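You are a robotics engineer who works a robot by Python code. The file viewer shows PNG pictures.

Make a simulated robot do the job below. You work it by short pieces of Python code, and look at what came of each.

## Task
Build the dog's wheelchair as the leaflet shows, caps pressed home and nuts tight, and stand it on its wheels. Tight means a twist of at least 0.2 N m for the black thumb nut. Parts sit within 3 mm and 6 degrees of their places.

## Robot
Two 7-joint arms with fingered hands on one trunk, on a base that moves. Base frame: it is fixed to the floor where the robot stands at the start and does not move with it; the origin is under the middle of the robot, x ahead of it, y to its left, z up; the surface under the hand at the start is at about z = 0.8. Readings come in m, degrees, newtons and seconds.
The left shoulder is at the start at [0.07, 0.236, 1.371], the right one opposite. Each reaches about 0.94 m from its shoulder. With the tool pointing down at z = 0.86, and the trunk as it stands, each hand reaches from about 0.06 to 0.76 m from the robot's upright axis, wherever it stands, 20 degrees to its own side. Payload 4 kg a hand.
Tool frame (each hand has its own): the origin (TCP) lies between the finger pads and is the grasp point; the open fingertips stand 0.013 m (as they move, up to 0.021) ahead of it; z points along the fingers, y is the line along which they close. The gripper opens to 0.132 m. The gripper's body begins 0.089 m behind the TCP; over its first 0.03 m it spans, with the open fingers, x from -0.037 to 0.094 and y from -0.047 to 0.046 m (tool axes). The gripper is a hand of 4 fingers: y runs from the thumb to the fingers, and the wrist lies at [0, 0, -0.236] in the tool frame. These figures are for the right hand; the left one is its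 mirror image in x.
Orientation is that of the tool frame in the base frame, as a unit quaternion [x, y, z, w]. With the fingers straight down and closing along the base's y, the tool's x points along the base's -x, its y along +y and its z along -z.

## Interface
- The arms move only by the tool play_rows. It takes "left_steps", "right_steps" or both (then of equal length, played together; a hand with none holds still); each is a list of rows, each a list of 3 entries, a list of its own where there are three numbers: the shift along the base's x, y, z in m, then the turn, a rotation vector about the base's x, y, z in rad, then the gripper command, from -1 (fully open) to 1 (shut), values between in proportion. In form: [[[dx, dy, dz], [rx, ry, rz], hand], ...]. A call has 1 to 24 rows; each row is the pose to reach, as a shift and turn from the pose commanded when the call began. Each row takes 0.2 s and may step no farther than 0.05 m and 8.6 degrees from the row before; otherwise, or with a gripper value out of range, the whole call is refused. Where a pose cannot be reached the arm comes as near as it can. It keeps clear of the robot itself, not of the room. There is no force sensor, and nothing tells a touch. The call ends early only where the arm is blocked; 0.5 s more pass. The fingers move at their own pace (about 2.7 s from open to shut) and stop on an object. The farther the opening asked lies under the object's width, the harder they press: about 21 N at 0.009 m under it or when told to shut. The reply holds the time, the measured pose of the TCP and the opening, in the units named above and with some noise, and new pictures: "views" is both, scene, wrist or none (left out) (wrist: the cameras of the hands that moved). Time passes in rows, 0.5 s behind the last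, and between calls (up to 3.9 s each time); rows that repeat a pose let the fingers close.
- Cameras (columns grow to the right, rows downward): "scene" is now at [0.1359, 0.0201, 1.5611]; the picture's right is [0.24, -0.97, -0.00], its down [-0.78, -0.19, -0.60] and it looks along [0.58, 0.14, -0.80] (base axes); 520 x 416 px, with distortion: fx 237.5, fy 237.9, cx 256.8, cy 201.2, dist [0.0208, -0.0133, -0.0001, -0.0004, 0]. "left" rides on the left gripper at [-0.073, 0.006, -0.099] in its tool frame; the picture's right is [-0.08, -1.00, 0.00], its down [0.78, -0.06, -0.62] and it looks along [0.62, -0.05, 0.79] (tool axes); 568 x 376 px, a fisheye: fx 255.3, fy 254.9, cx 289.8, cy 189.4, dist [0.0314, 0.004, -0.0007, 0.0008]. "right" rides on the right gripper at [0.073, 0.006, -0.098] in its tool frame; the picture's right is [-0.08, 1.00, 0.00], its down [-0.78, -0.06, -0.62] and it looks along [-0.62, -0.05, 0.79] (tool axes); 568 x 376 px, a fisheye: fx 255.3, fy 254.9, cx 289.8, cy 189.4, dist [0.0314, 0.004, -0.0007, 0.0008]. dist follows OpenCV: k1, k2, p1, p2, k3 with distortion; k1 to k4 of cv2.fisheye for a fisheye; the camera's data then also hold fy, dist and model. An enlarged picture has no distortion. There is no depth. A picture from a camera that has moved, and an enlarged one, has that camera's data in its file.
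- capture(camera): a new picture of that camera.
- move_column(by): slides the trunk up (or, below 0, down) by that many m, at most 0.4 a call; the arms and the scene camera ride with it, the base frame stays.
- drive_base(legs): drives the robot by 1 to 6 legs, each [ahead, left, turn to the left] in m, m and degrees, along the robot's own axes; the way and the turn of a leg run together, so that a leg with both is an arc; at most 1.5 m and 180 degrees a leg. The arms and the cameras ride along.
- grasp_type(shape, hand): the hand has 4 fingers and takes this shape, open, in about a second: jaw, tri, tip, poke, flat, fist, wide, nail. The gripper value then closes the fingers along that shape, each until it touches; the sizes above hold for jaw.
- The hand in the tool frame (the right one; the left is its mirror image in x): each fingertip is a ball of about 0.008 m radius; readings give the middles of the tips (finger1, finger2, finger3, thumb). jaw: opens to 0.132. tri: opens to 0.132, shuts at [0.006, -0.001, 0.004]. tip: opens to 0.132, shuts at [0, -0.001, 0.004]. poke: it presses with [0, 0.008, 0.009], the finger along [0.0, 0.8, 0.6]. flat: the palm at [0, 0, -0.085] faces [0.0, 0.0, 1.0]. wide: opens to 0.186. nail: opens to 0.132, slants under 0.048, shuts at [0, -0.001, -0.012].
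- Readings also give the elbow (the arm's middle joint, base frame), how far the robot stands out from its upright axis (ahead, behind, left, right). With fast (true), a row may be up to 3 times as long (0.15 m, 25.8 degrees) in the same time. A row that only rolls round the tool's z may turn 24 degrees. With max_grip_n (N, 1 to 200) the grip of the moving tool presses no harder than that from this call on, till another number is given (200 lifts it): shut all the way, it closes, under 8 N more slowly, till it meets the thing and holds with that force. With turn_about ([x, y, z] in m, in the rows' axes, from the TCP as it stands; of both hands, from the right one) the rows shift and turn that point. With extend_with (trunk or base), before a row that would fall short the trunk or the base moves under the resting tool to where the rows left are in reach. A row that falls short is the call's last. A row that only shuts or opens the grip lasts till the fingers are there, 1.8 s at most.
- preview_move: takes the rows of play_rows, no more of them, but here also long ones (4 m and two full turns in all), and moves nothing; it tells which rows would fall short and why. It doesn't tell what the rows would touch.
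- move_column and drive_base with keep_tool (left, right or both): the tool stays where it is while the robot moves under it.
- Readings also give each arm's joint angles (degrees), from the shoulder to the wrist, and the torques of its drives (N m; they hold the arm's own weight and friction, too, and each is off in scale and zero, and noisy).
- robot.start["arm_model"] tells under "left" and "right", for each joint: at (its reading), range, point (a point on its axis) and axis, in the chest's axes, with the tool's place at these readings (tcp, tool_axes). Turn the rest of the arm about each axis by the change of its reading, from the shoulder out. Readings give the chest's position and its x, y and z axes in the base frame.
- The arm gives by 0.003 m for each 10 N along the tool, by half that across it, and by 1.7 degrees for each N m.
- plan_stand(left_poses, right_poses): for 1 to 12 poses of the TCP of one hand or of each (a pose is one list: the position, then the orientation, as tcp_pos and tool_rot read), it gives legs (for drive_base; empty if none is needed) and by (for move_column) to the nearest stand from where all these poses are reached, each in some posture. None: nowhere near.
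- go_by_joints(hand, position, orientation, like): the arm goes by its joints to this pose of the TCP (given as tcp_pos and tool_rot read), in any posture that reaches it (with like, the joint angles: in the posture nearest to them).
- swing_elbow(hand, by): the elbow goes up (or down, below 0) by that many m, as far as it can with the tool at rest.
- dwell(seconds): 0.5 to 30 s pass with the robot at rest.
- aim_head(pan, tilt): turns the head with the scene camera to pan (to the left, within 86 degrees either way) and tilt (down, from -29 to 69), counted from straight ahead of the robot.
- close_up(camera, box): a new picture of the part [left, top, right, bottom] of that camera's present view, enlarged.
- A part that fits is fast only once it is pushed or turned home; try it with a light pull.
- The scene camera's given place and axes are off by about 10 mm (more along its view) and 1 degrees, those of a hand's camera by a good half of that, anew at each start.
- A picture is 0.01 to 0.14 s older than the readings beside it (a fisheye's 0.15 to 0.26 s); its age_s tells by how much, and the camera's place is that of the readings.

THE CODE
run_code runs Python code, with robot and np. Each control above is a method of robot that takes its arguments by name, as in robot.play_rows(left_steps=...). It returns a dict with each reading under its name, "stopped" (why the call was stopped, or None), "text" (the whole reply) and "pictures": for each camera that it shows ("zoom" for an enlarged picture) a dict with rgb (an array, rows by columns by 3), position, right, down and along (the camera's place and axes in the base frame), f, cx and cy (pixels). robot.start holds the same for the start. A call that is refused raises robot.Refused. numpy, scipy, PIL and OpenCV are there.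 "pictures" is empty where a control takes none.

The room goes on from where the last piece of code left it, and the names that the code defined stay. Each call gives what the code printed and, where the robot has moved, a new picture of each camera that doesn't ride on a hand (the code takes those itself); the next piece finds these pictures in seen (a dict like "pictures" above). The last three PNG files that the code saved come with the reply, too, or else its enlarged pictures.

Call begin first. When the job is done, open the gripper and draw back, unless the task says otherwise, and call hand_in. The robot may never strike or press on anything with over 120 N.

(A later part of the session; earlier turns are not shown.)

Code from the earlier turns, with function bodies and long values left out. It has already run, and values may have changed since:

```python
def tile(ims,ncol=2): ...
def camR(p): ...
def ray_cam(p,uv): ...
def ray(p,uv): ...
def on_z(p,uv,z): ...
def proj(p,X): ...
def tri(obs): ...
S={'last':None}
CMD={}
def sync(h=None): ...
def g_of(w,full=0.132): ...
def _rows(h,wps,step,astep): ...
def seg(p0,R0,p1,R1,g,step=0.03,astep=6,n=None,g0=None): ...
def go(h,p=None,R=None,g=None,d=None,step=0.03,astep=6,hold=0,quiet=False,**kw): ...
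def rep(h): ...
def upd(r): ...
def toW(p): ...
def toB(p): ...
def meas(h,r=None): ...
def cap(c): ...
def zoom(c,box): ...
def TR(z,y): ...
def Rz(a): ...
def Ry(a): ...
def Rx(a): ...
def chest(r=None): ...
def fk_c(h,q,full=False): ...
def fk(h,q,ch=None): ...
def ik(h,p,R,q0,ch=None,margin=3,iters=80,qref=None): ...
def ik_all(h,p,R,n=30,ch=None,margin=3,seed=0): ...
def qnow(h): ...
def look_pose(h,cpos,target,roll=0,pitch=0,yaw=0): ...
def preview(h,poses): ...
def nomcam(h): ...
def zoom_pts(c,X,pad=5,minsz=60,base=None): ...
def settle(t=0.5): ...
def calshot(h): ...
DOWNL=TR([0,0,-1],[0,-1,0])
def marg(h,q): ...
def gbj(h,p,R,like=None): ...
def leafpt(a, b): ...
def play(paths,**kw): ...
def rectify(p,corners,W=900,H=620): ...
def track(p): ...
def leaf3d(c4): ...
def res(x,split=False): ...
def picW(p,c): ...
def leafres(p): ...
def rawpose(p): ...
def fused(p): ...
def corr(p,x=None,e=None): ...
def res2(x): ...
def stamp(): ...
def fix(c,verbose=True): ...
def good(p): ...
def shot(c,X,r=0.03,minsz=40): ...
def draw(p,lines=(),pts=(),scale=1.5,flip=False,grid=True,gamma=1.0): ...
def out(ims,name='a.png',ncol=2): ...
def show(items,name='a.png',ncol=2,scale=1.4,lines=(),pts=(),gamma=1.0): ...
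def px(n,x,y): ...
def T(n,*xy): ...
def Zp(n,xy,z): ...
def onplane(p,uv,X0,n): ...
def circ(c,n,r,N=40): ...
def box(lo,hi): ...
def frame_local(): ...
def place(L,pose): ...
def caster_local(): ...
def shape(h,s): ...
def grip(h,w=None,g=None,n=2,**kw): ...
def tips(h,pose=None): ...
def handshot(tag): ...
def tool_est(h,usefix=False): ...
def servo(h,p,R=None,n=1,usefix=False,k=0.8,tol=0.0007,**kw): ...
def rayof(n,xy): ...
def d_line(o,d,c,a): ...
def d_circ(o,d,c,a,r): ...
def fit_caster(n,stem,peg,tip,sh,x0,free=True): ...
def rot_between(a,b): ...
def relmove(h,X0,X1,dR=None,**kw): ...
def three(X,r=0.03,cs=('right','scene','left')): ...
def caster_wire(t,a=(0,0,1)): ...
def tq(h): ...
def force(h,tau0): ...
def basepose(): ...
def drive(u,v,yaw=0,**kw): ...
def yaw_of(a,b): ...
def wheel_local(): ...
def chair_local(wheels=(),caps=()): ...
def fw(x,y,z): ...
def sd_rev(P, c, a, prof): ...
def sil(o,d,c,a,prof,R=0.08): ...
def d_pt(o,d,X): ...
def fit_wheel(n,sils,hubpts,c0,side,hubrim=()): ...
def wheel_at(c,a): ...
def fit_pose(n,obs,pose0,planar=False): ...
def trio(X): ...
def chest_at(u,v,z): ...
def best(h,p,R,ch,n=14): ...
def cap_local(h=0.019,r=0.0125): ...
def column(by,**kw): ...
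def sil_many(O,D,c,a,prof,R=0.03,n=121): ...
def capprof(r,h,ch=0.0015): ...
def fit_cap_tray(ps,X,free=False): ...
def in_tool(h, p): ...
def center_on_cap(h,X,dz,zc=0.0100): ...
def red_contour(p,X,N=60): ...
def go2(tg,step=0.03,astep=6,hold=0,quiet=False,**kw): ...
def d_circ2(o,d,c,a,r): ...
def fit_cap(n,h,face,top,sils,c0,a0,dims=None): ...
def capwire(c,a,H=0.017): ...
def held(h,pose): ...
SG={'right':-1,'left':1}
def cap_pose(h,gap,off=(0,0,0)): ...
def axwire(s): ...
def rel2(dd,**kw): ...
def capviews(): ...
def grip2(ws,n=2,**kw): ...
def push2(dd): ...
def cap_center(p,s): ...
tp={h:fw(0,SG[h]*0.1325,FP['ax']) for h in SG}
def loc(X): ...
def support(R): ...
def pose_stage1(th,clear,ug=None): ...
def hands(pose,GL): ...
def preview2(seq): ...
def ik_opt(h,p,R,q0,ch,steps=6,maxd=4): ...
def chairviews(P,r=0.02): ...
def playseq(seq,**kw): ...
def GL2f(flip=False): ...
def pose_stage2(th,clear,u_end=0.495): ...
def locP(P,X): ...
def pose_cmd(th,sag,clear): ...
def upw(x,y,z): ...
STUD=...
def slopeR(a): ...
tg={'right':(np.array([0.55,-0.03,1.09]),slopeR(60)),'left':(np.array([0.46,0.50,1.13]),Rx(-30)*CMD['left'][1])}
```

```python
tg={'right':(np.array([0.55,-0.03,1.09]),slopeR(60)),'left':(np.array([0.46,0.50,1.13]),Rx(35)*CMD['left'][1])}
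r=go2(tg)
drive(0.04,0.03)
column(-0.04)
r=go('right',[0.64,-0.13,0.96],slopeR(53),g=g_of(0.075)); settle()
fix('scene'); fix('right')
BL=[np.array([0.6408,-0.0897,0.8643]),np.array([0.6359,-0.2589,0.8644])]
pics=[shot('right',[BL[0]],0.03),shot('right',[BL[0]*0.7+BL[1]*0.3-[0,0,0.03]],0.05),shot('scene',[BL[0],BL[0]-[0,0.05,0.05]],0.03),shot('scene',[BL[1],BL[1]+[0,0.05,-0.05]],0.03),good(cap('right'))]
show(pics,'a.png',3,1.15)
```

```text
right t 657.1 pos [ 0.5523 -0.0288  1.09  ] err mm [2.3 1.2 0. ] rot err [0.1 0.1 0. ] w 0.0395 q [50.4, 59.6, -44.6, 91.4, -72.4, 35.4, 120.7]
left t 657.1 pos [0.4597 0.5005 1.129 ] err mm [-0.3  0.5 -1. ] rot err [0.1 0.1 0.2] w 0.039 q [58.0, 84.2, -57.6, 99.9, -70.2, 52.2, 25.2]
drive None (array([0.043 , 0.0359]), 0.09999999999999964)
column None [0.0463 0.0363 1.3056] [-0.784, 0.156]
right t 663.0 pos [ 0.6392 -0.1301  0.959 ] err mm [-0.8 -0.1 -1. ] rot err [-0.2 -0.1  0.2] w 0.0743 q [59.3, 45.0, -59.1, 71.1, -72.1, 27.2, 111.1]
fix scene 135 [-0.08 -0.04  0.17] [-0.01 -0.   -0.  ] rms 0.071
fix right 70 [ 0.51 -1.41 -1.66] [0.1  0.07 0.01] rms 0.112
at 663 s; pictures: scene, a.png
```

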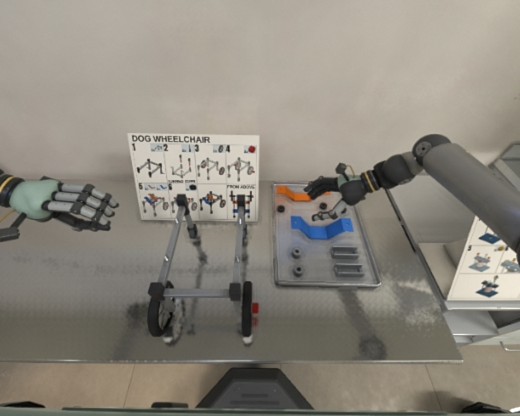

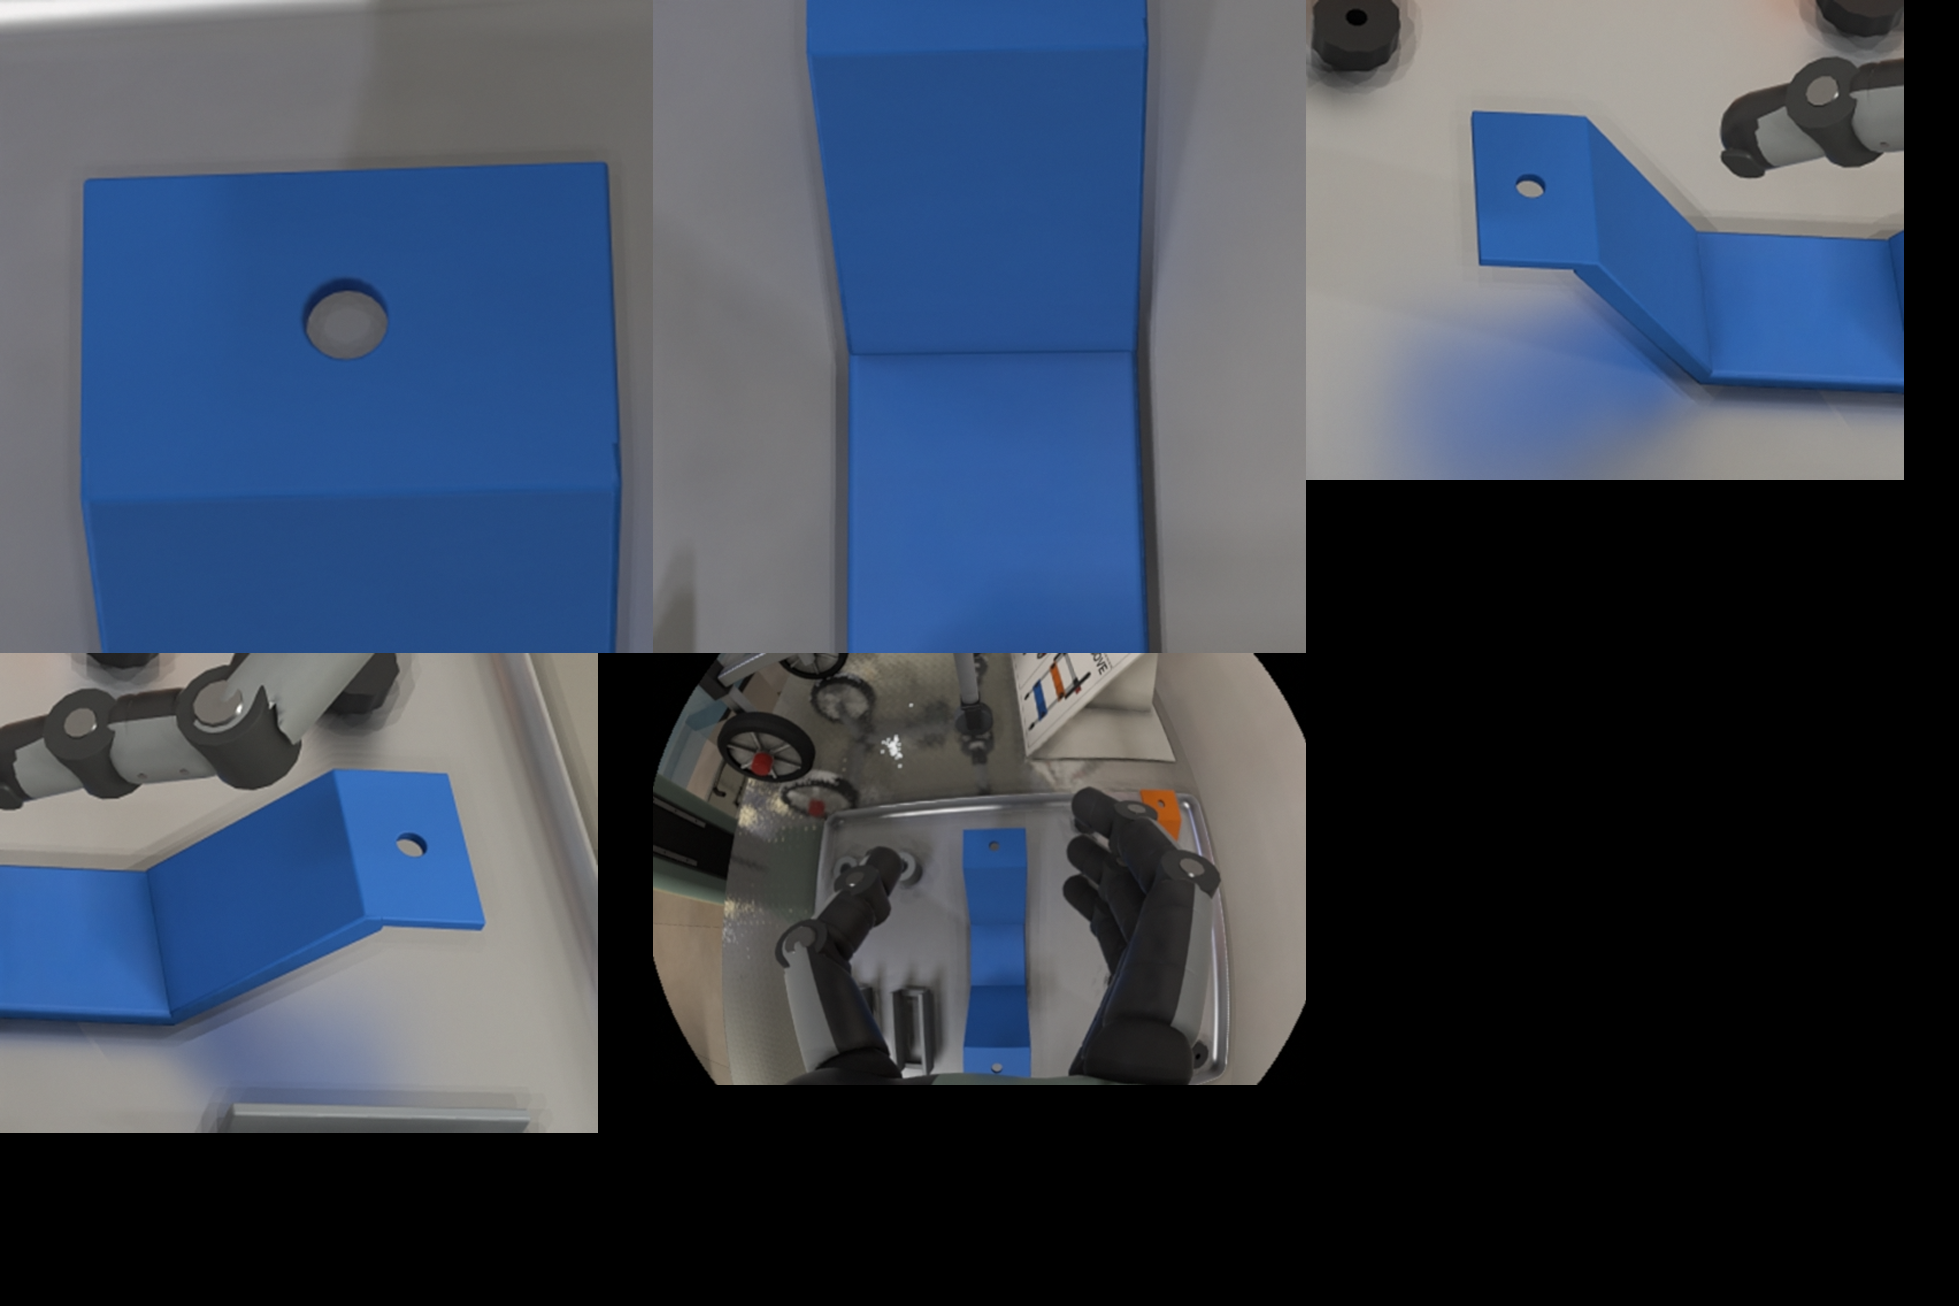

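```python
A={'out-':T('a',(85,180),(1479,261)),'out+':T('a',(607,163),(1472,112)),'bend-':T('a',(82,502),(1598,264)),'bend+':T('a',(620,487),(1586,117)),'hole':T('a',(345,318),(1530,185)),'bot-':T('a',(849,354),(1713,372)),'bot+':T('a',(1136,351),(1698,232))}
for k,v in A.items(): print(k,v)
zt=np.mean([A[k][0][2] for k in ('out-','out+','bend-','bend+','hole')]); zb=np.mean([A[k][0][2] for k in ('bot-','bot+')]); print(zt,zb)
for k,xy,z in (('fout+',(447,774),zt),('fout-',(485,924),zt),('fbend+',(333,770),zt),('fbend-',(368,916),zt),('fhole',(411,844),zt),('fbot+',(146,871),zb),('fbot-',(169,1010),zb)): print(k,Zp('a',xy,z))
print('hole dia',np.linalg.norm(Zp('a',(302,320),zt)-Zp('a',(388,318),zt)))
print('thick flange',Zp('a',(1479,261),zt),onplane(*px('a',1480,266),A['out-'][0],[1,0,0]))
```

```text
out- (array([ 0.6182, -0.0735,  0.8616]), array([0.3, 0.3]))
out+ (array([ 0.6681, -0.0755,  0.8621]), array([0.4, 0.4]))
bend- (array([ 0.6174, -0.1056,  0.8621]), array([0.2, 0.2]))
bend+ (array([ 0.6669, -0.1074,  0.8622]), array([0.4, 0.4]))
hole (array([ 0.6427, -0.0895,  0.8628]), array([0.2, 0.2]))
bot- (array([ 0.6163, -0.1457,  0.8103]), array([0.4, 0.4]))
bot+ (array([ 0.6655, -0.1477,  0.8086]), array([0.8, 0.8]))
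0.8621811541296209 0.809442239958116
fout+ [ 0.6613 -0.2758  0.8622]
fout- [ 0.6115 -0.2741  0.8622]
fbend+ [ 0.662  -0.2441  0.8622]
fbend- [ 0.6135 -0.2431  0.8622]
fhole [ 0.6373 -0.2602  0.8622]
fbot+ [ 0.663  -0.204   0.8094]
fbot- [ 0.6156 -0.2023  0.8094]
hole dia 0.008089678849406447
thick flange [ 0.6176 -0.0737  0.8622] [ 0.6182 -0.0744  0.8588]
at 663 s; pictures: none, as the robot has not moved
```

```python
SB=dict(w=0.050,H=0.053,b=0.028,s=0.0685,e=0.101)
def strap_local(P):  # origin midway between the holes on the flange top
    prof=[(-P['e'],0),(-P['s'],0),(-P['b'],-P['H']),(P['b'],-P['H']),(P['s'],0),(P['e'],0)]
    L=[np.array([[x,y,z] for y,z in prof]) for x in (-P['w']/2,P['w']/2)]
    L+=[np.array([[-P['w']/2,y,z],[P['w']/2,y,z]]) for y,z in prof]
    L+=[circ((0,s*0.085,0),(0,0,1),0.004) for s in (1,-1)]
    return L
BP=(np.array([0.640,-0.1748,0.8622]),Rz(-1.85))
grip('right',0.048,2); settle()
tp=np.array(S['last']['right_fingertips']); print(tp, S['last']['right_gripper_width'])
grip('right',0.068,2); settle(); print(np.array(S['last']['right_fingertips']))
def slope_grasp(P,along,tilt=0):
    a=np.degrees(np.arctan2(P['H'],P['s']-P['b'])); R=slopeR(a); d=np.array([0,np.cos(np.radians(a)),np.sin(np.radians(a))])
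    X=np.array([0,P['b'],-P['H']])+d*along+R.apply([0,0,0.002]); R=R*Rx(tilt)
    return X-R.apply([0,-0.001,0.0045]),R
show([pics[0],pics[1],pics[2],pics[3]],'b.png',2,1.2,lines=place(strap_local(SB),BP))
```

```text
Traceback (most recent call last):
  File "code129", line 10, in <module>
    grip('right',0.048,2); settle()
    ~~~~^^^^^^^^^^^^^^^^^
  File "code28", line 10, in grip
    p,R=CMD[h]; r=play({h:[(p,R,g)]*n},**kw); return r
                  ~~~~^^^^^^^^^^^^^^^^^^^^^^
  File "code18", line 10, in play
    r=upd(robot.play_rows(**a,**kw))
          ~~~~~~~~~~~~~~~^^^^^^^^^^
Refused: 2.0 is not a number from -1 to 1
at 663 s; pictures: none, as the robot has not moved
```

```python
grip2({'right':0.048},n=2); settle()
tp=np.array(S['last']['right_fingertips']); print(tp, S['last']['right_gripper_width'])
grip2({'right':0.068},n=2); settle(); print(np.array(S['last']['right_fingertips']))
def slope_grasp(P,along,tilt=0):
    a=np.degrees(np.arctan2(P['H'],P['s']-P['b'])); R=slopeR(a); d=np.array([0,np.cos(np.radians(a)),np.sin(np.radians(a))])
    X=np.array([0,P['b'],-P['H']])+d*along+R.apply([0,0,0.002]); R=R*Rx(tilt)
    return X-R.apply([0,-0.001,0.0045]),R
show([pics[0],pics[1],pics[2],pics[3]],'b.png',2,1.2,lines=place(strap_local(SB),BP))
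```

```text
[[ 0.0224  0.0322  0.0049]
 [-0.0001  0.0326  0.0048]
 [-0.0228  0.0319  0.0047]
 [ 0.0004 -0.0344  0.003 ]] 0.0483
[[ 0.0237  0.042   0.0054]
 [-0.0007  0.0423  0.0061]
 [-0.0233  0.0423  0.0052]
 [ 0.0002 -0.0438  0.003 ]]
at 668 s; pictures: scene, b.png
```

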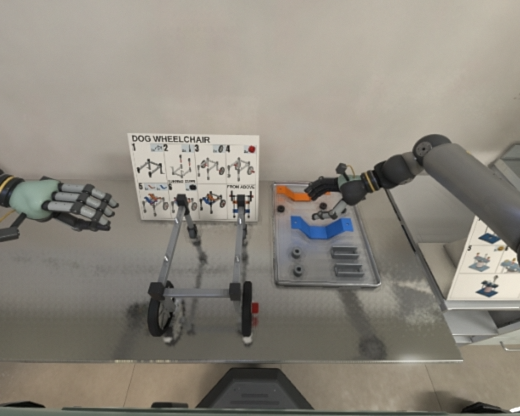

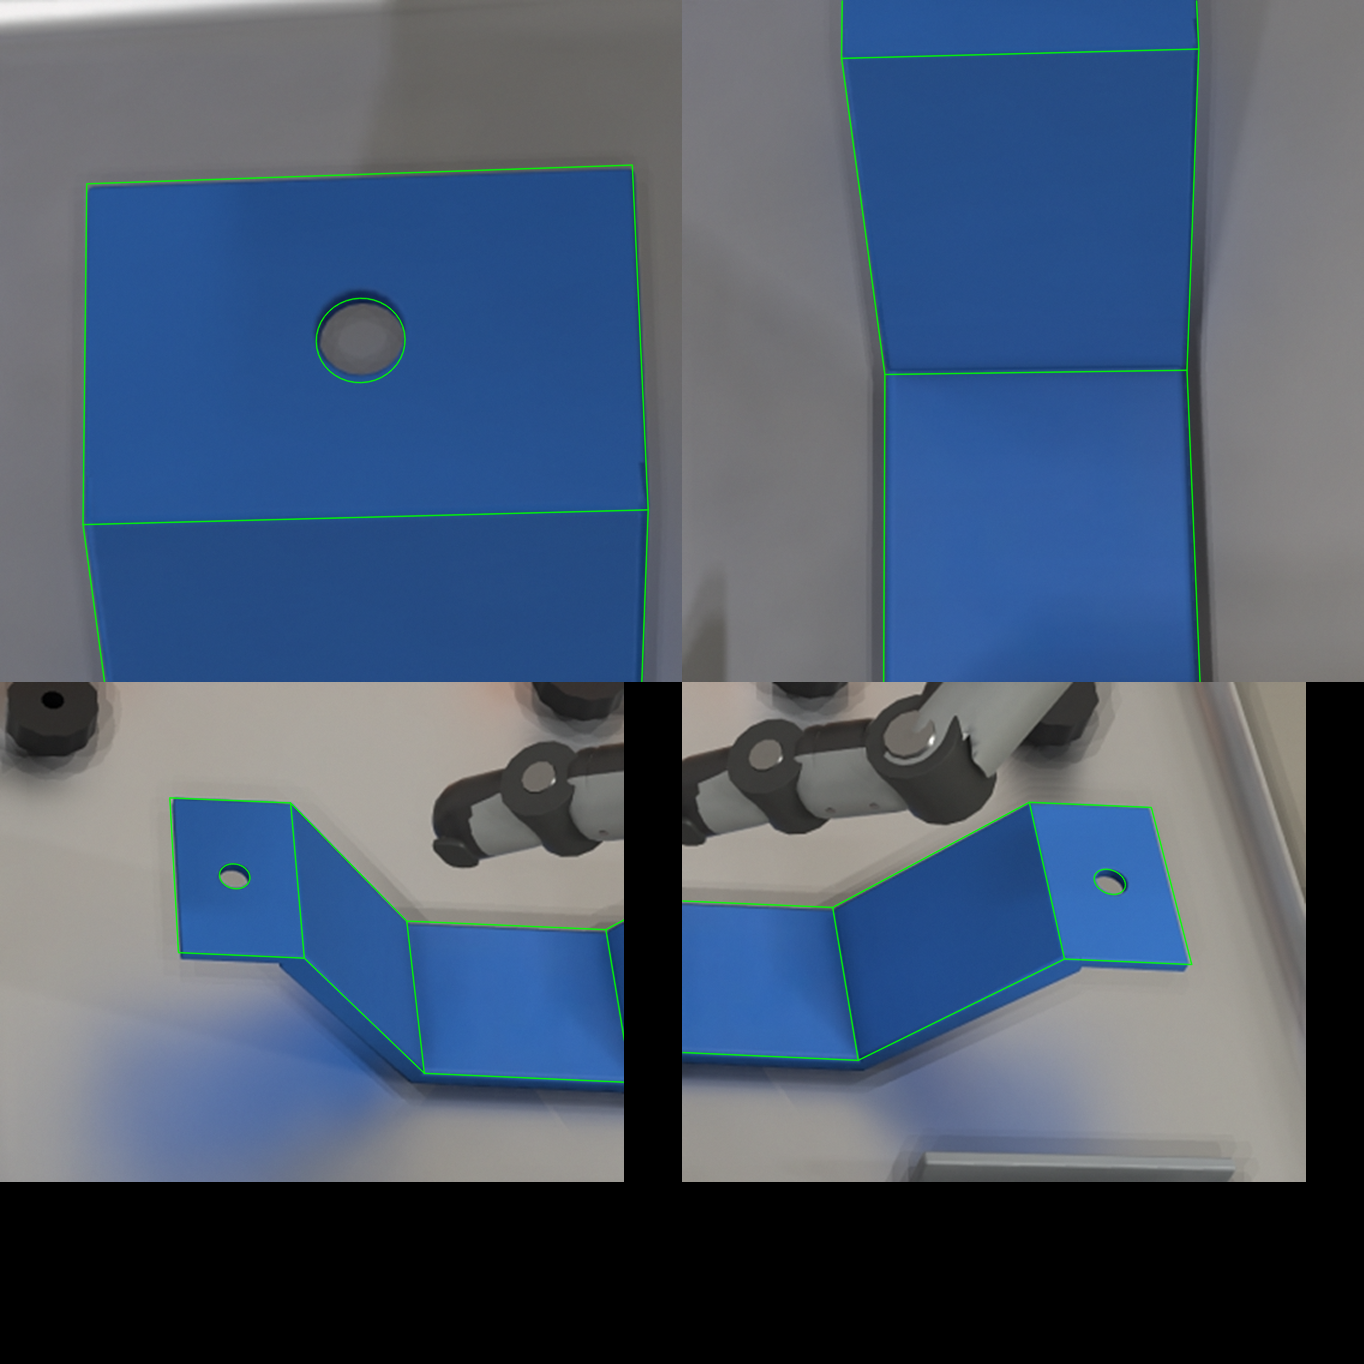

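```python
def slope_grasp(P,along,tilt=-1.6,depth=0.0025):
    a=np.degrees(np.arctan2(P['H'],P['s']-P['b'])); R=slopeR(a); d=np.array([0,np.cos(np.radians(a)),np.sin(np.radians(a))])
    X=np.array([0,P['b'],-P['H']])+d*along+R.apply([0,0,depth]); R=R*Rx(tilt)
    return X-R.apply([0,-0.001,0.004]),R
GS=slope_grasp(SB,0.035)
for X in ([0,-0.0685,0],[0,-0.101,0],[0,-0.085,0.0165],[0,-0.028,-0.053]): print(GS[1].inv().apply(np.array(X)-GS[0]).round(3))
Gp,GR=BP[0]+BP[1].apply(GS[0]),BP[1]*GS[1]; zt_=GR.apply([0,0,1]); print(Gp)
go('right',Gp-0.045*zt_+[0,0,0.015],GR,step=0.02,quiet=True)
go('right',Gp-0.02*zt_,GR,step=0.01,quiet=True)
servo('right',Gp,GR,n=1,step=0.006)
print([locP(BP,t).round(4).tolist() for t in tips('right')])
fix('scene')
pics=[shot('right',[Gp],0.05),shot('scene',[Gp],0.045),shot('scene',[Gp,BL[1]],0.04)]
show(pics,'a.png',3,1.15,lines=place(strap_local(SB),BP))
```

```text
[-0.051  0.002 -0.107]
[-0.071  0.003 -0.133]
[-0.048  0.003 -0.13 ]
[-0.069  0.    -0.043]
[ 0.6424 -0.1268  0.8379]
right servo [ 0.6424 -0.1268  0.8379] err [-0.5 -0.1  0.3] [-0.26  0.17  0.12] q [ 52.4  38.2 -64.7  56.8 -61.9  27.7 101.8]
[[0.0425, 0.0659, -0.0084], [0.0428, 0.0515, -0.0281], [0.0428, 0.037, -0.0455], [-0.0433, 0.0512, -0.0268]]
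fix scene 135 [-0.19 -0.04  0.21] [-0.01  0.   -0.  ] rms 0.069
at 673 s; pictures: scene, a.png
```

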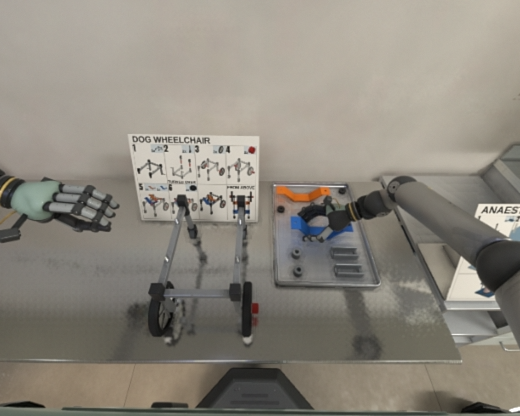

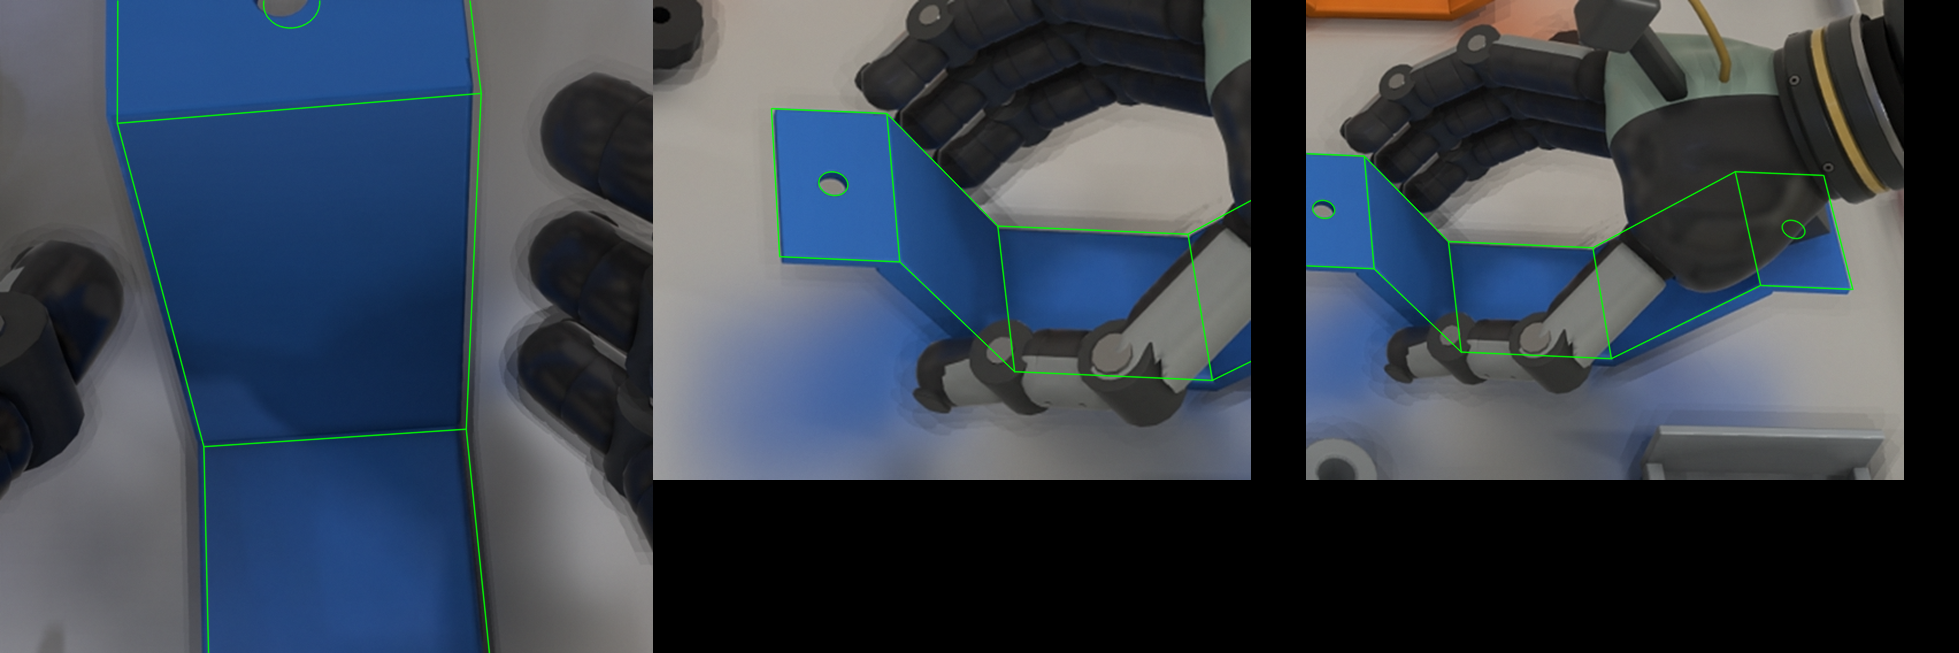

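```python
go('right',d=[-0.001,0.001,0],quiet=True)
grip2({'right':0.053},n=2); grip2({'right':0.038},n=3); settle(); rep('right')
print([locP(BP,t).round(4).tolist() for t in tips('right')])
H_at=meas('right')
pa=[shot('right',[Gp+[0,0.015,0.015]],0.05)]
go('right',d=[0,0,0.03],step=0.006,quiet=True); settle(1.0); rep('right')
def carried(P0,H0,H1): 
    dR=H1[1]*H0[1].inv(); return H1[0]+dR.apply(P0[0]-H0[0]),dR*P0[1]
BP1=carried(BP,H_at,meas('right'))
fix('scene')
pics=[shot('right',[Gp+[0,0.015,0.045]],0.05),shot('scene',[Gp+[0,0,0.03]],0.045),shot('scene',[Gp+[0,0,0.03],BL[1]+[0,0,0.03]],0.04)]
show(pa,'b.png',1,1.15,lines=place(strap_local(SB),BP))
show(pics,'a.png',3,1.15,lines=place(strap_local(SB),BP1))
```

```text
right t 677.0 pos [ 0.641  -0.1254  0.8385] err mm [-0.4  0.4  0.6] rot err [-0.2  0.1  0.2] w 0.0448 q [52.2, 38.4, -64.5, 57.4, -61.8, 27.4, 102.1]
[[0.0296, 0.0667, -0.0076], [0.0291, 0.0533, -0.026], [0.0298, 0.0392, -0.0447], [-0.032, 0.0529, -0.0258]]
right t 679.5 pos [ 0.6401 -0.1254  0.8676] err mm [-1.4  0.4 -0.3] rot err [ 0.1 -0.1  0.1] w 0.045 q [52.1, 41.2, -61.4, 63.5, -63.3, 25.7, 105.4]
fix scene 135 [-0.14 -0.08  0.25] [-0.01 -0.   -0.  ] rms 0.073
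at 680 s; pictures: scene, b.png, a.png
```

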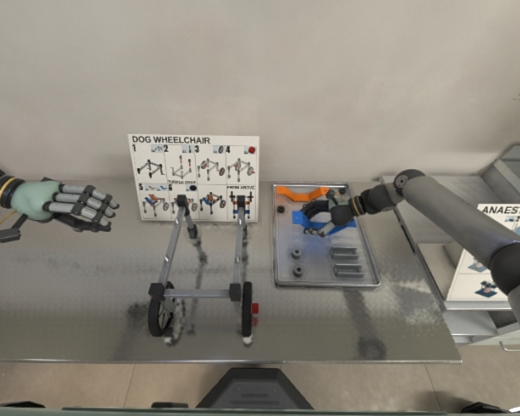

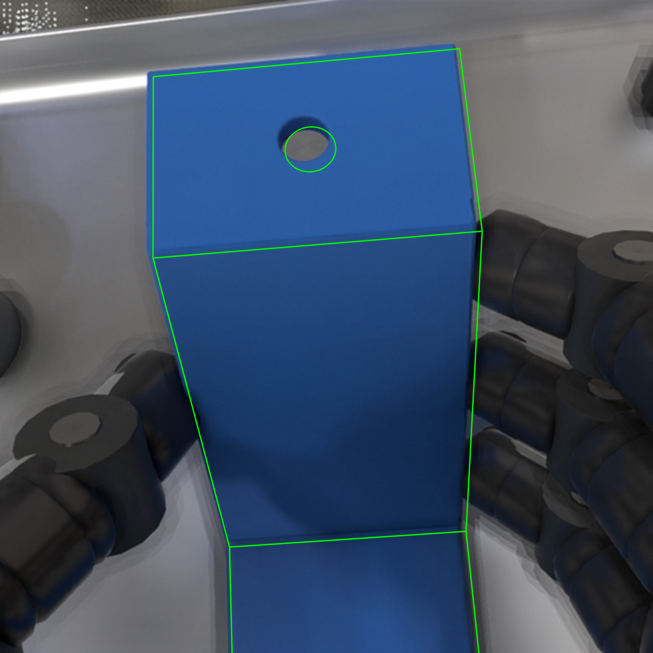

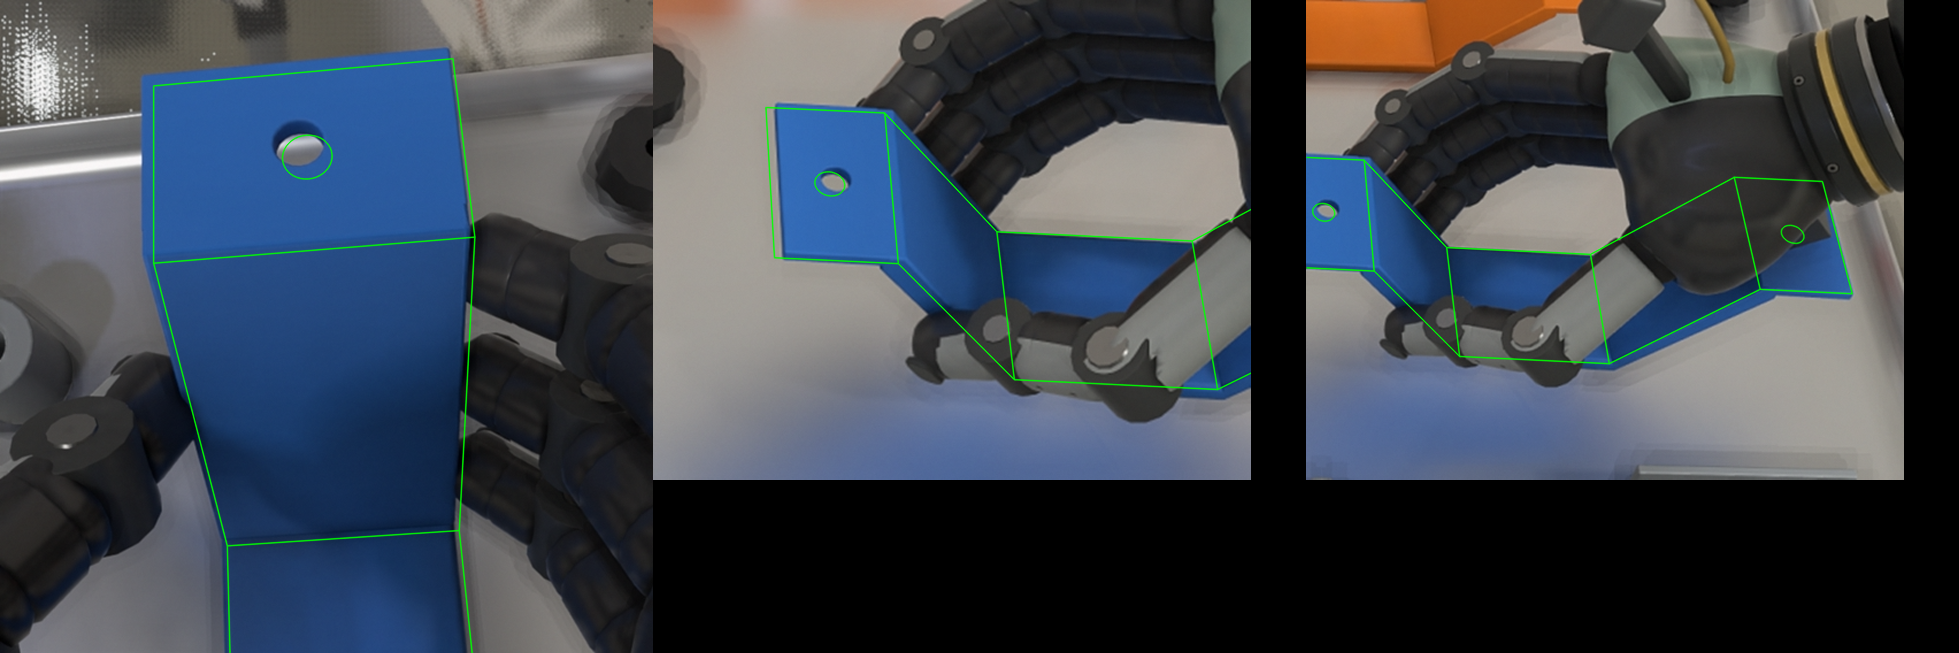

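```python
def studpose(a,b,z):  # strap pose with its holes over studs a (left) and b (right)
    d=STUD[a]-STUD[b]; c=(STUD[a]+STUD[b])/2; return np.array([c[0],c[1],z]),Rz(np.degrees(np.arctan2(-d[0],d[1])))
def hand_for(P,G): return P[0]+P[1].apply(G[0]),P[1]*G[1]
GSm=(BP[1].inv().apply(H_at[0]-BP[0]),BP[1].inv()*H_at[1])
go('left',[0.50,0.39,1.08],TR([0,-0.94,-0.34],[0,-0.34,0.94]),g=g_of(0.10))
go('right',d=[0,0,0.10],step=0.02,quiet=True)
tp=hand_for(studpose('Lf','Rf',1.10),GSm)
go('right',[tp[0][0],-0.10,tp[0][2]],tp[1],step=0.025,quiet=True)
go('right',tp[0],tp[1],step=0.025,quiet=True)
tp=hand_for(studpose('Lf','Rf',1.02),GSm)
go('right',tp[0],tp[1],step=0.012); settle()
def strap_now(G):
    H=meas('right'); R=H[1]*G[1].inv(); return H[0]-R.apply(G[0]),R
def strap_views(P,a,b):
    fix('scene'); fix('left'); 
    nh=P[0]+P[1].apply([0,0.085,0]); fh=P[0]+P[1].apply([0,-0.085,0])
    return [shot('right',[nh,STUD[a]],0.03),shot('scene',[nh,STUD[a]],0.028),shot('scene',[fh,STUD[b]],0.028),shot('left',[nh,STUD[a]],0.028),shot('left',[fh,STUD[b]],0.028),shot('right',[P[0]+P[1].apply([0,0.03,-0.04])],0.04)]
def stud_lines(): return [circ(STUD[k],(0,0,1),0.0025) for k in STUD]+[np.array([STUD[k],STUD[k]-[0,0,0.0195]]) for k in STUD]
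BP2=strap_now(GSm)
pics=strap_views(BP2,'Lf','Rf')
show(pics,'a.png',3,1.15,lines=place(strap_local(SB),BP2)+stud_lines())
```

```text
left t 680.7 pos [0.4993 0.3896 1.08  ] err mm [-0.7 -0.4  0. ] rot err [-0.1  0.2 -0. ] w 0.0924 q [60.6, 77.1, -65.3, 81.6, -79.1, 64.5, 6.4]
right t 689.5 pos [0.5505 0.2173 0.9947] err mm [-2.5 -1.4 -1.6] rot err [-0.1  0.  -0.2] w 0.045 q [56.9, 17.0, -63.8, 92.4, -56.4, -7.6, 145.3]
fix scene 102 [-0.29 -0.12  0.02] [ 0.01  0.   -0.  ] rms 0.039
fix left 112 [ 0.47 -0.33  0.04] [-0.07  0.01 -0.03] rms 0.056
at 690 s; pictures: scene, a.png
```

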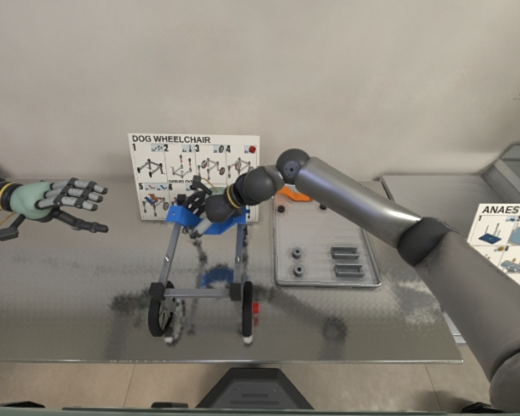

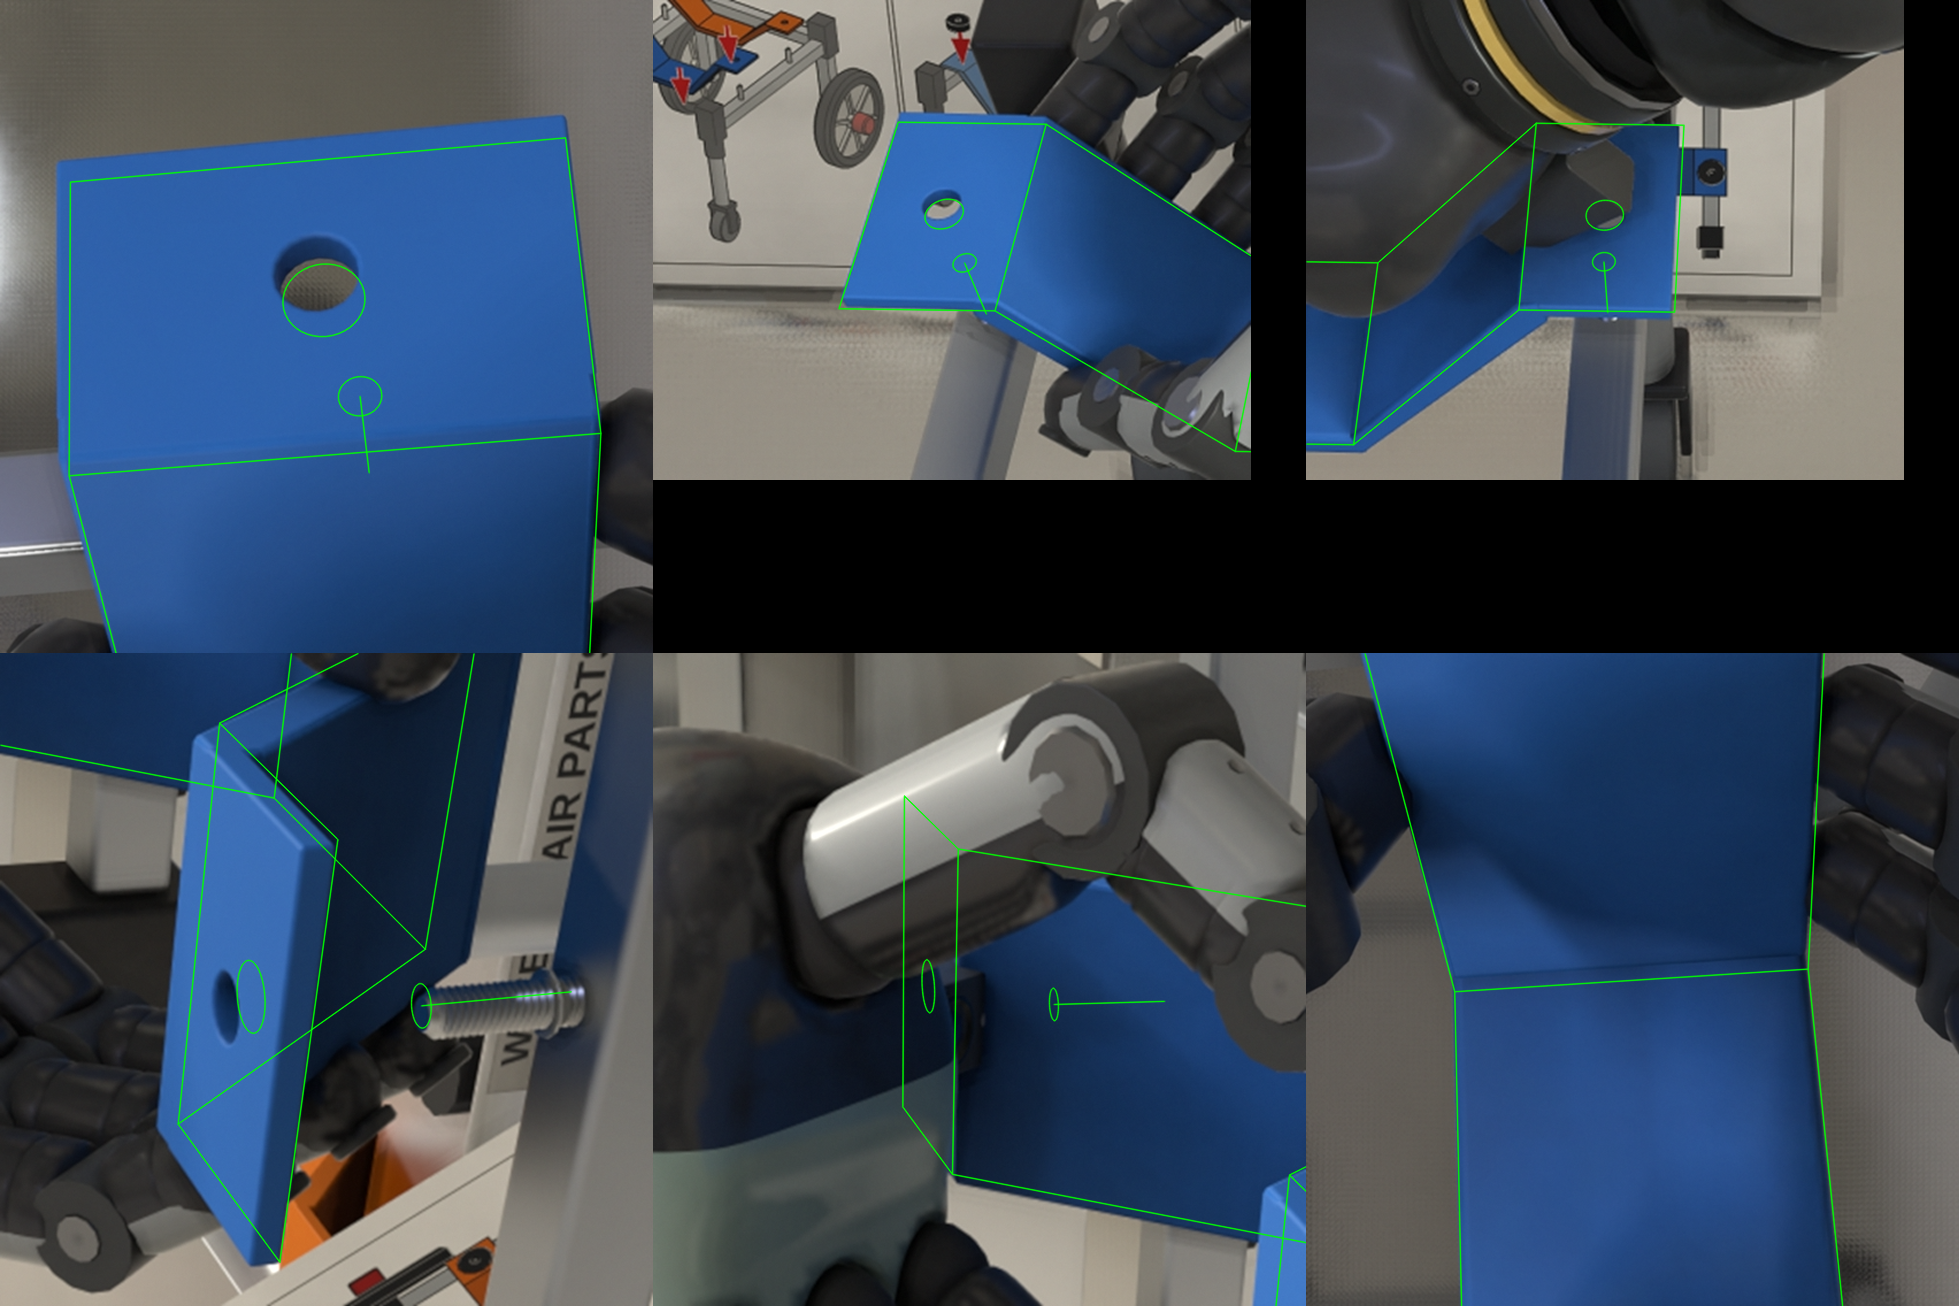

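```python
def SP(P,name):
    k,side,x=name.split(',') if name.count(',')==2 else (*name.split(','),None)
    s=1 if side=='L' else -1; xx=0 if x is None else (P['w']/2 if x=='+' else -P['w']/2)
    return {'out':[xx,s*P['e'],0],'bend':[xx,s*P['s'],0],'bot':[xx,s*P['b'],-P['H']],'hole':[0,s*0.085,0]}[k]
def fit_strap(P,obs,P0): 
    F=fit_pose('a',[(xy,SP(P,n)) for n,xy in obs],P0)
    print('holes',F[0]+F[1].apply([0,0.085,0]),F[0]+F[1].apply([0,-0.085,0])); return F
F=fit_strap(SB,[('out,L,+',(902,114)),('out,L,-',(843,298)),('bend,L,+',(1046,117)),('hole,L',(941,205)),('out,R,+',(1679,126)),('out,R,-',(1671,313)),('bend,R,-',(1519,310)),('bot,R,-',(1353,443)),('bend,L,-',(197,737)),('out,L,-',(303,848)),('bend,L,+',(158,1128)),('out,L,+',(251,1263)),('hole,L',(226,1007)),('bend,R,+',(955,1181))],BP2)
print('stud by left cam',onplane(*px('a',421,1016),STUD['Lf'],[0,1,0]),Zp('a',(421,1016),0.9975))
Fr=fit_strap(SB,[('out,L,-',(58,162)),('out,L,+',(565,115)),('hole,L',(316,272)),('bend,L,-',(60,466)),('bend,L,+',(599,421)),('bot,L,-',(1452,980)),('bot,L,+',(1806,957))],F)
show(pics,'b.png',3,1.15,lines=place(strap_local(SB),F)+stud_lines())
```

```text
pose [0.5519 0.1676 1.0193] [0.16 0.29 1.09] res [1.2 1.2 0.4 0.5 1.4 1.1 0.5 0.7 0.9 0.5 0.3 0.7 0.5 0.7]
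holes [0.5517 0.2526 1.0209] [0.5521 0.0826 1.0176]
stud by left cam [0.5547 0.2544 0.9972] [0.5544 0.2549 0.9975]
pose [0.5509 0.1683 1.0189] [ 0.18 -0.19  1.31] res [0.1 0.1 0.9 0.2 0.2 0.1 0.1]
holes [0.5506 0.2532 1.0208] [0.5512 0.0833 1.0169]
at 690 s; pictures: b.png
```

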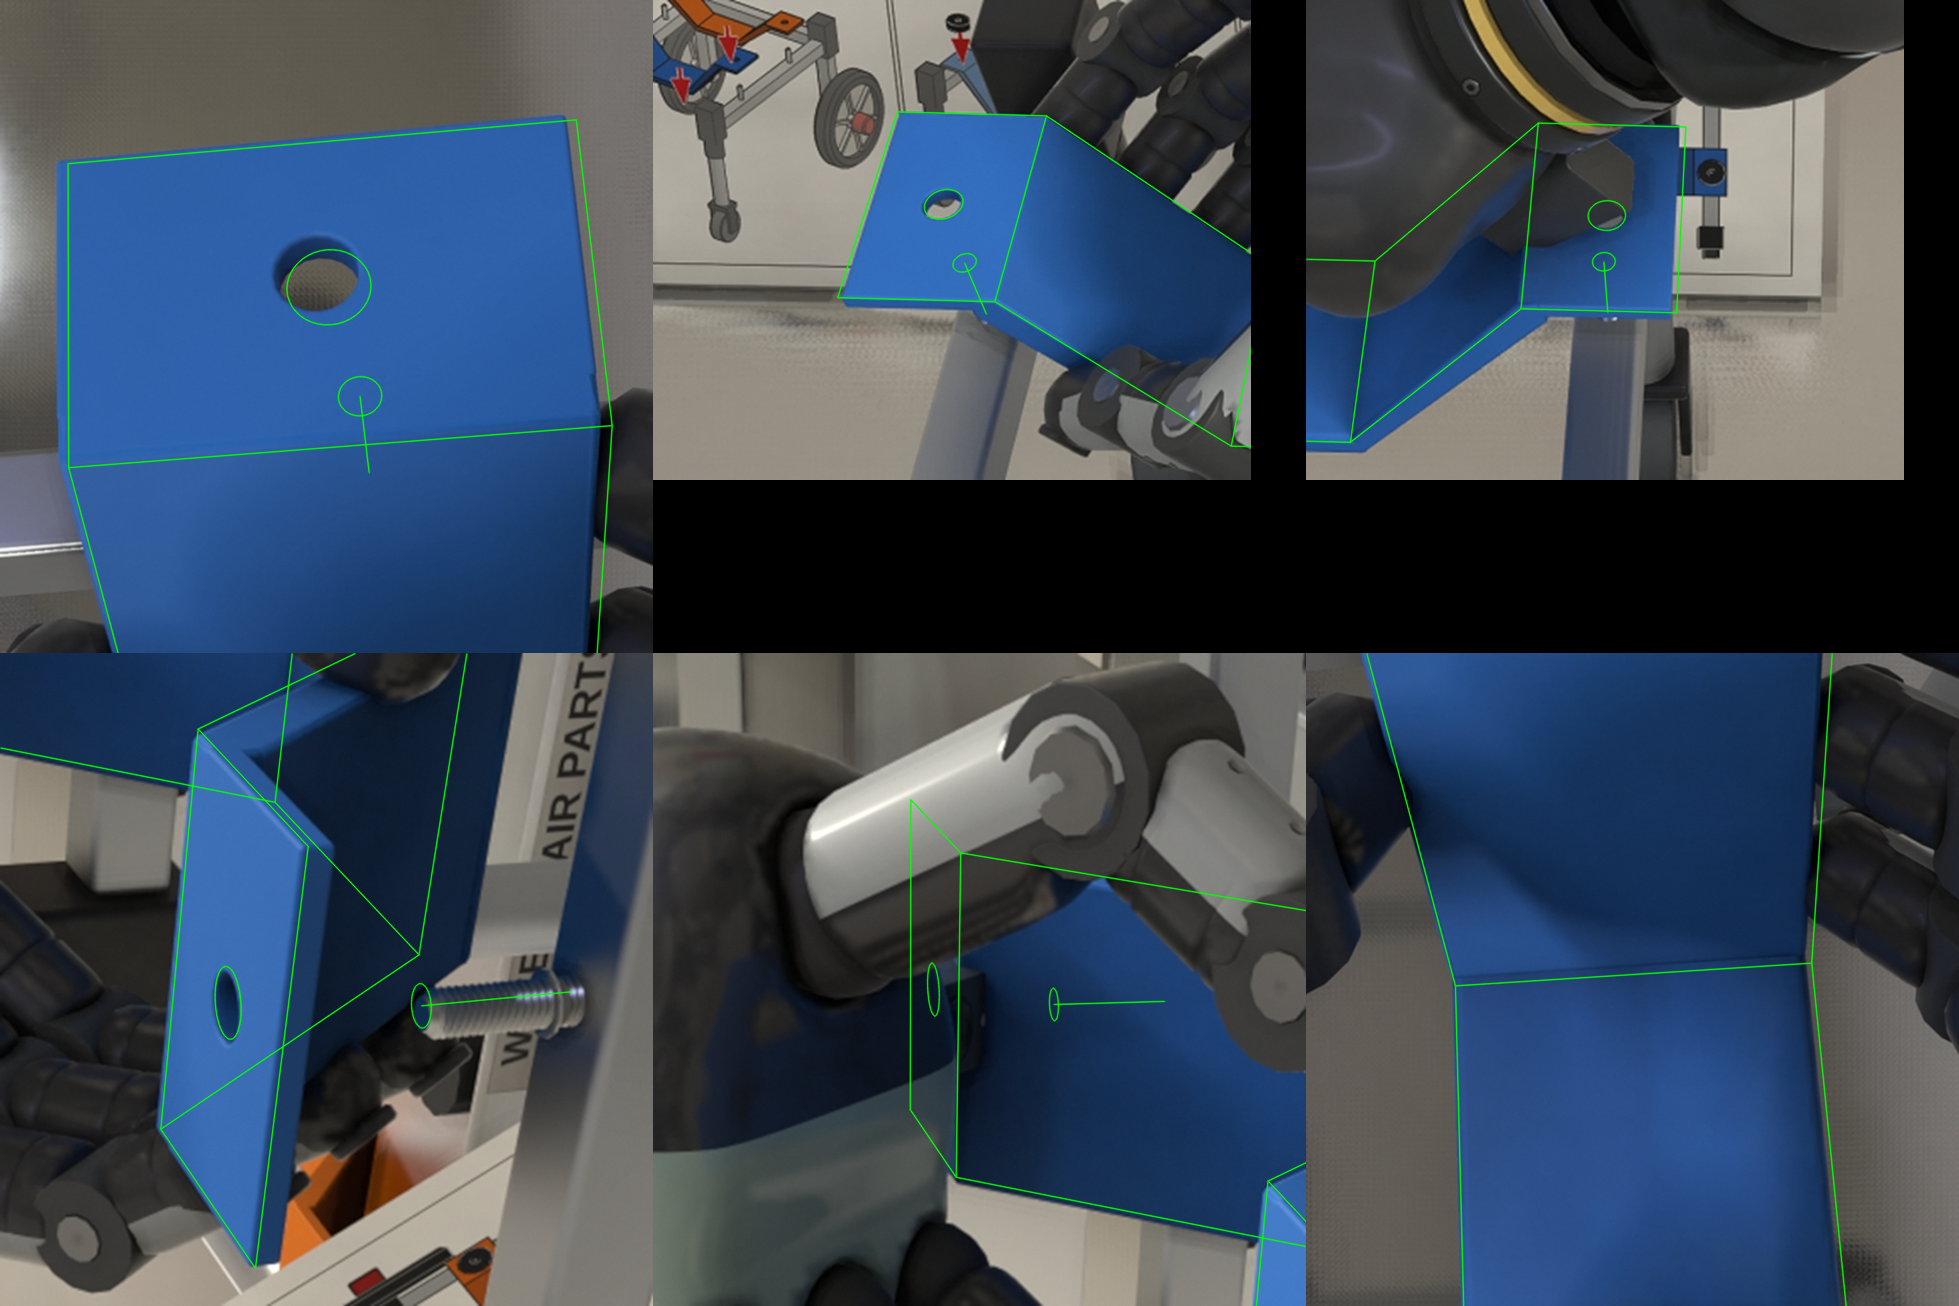

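```python
SB['e']=0.100
STUD['Lf'][0]=0.5538; STUD['Rf'][0]=0.5548
Tg=studpose('Lf','Rf',1.005)
relmove('right',F[0],Tg[0],Tg[1]*F[1].inv(),step=0.004); settle()
pics=strap_views(Tg,'Lf','Rf')
show(pics,'a.png',3,1.15,lines=place(strap_local(SB),Tg)+stud_lines())
```

```text
right t 691.1 pos [0.5546 0.2204 0.9815] err mm [-0.7  0.4  0.4] rot err [ 0.  -0.1 -0.4] w 0.045 q [56.7, 16.1, -64.8, 90.4, -55.9, -8.1, 143.6]
fix scene 102 [-0.31 -0.03  0.09] [ 0.01  0.01 -0.  ] rms 0.037
fix left 112 [ 0.39 -0.44  0.06] [-0.08  0.   -0.02] rms 0.067
at 692 s; pictures: scene, a.png
```

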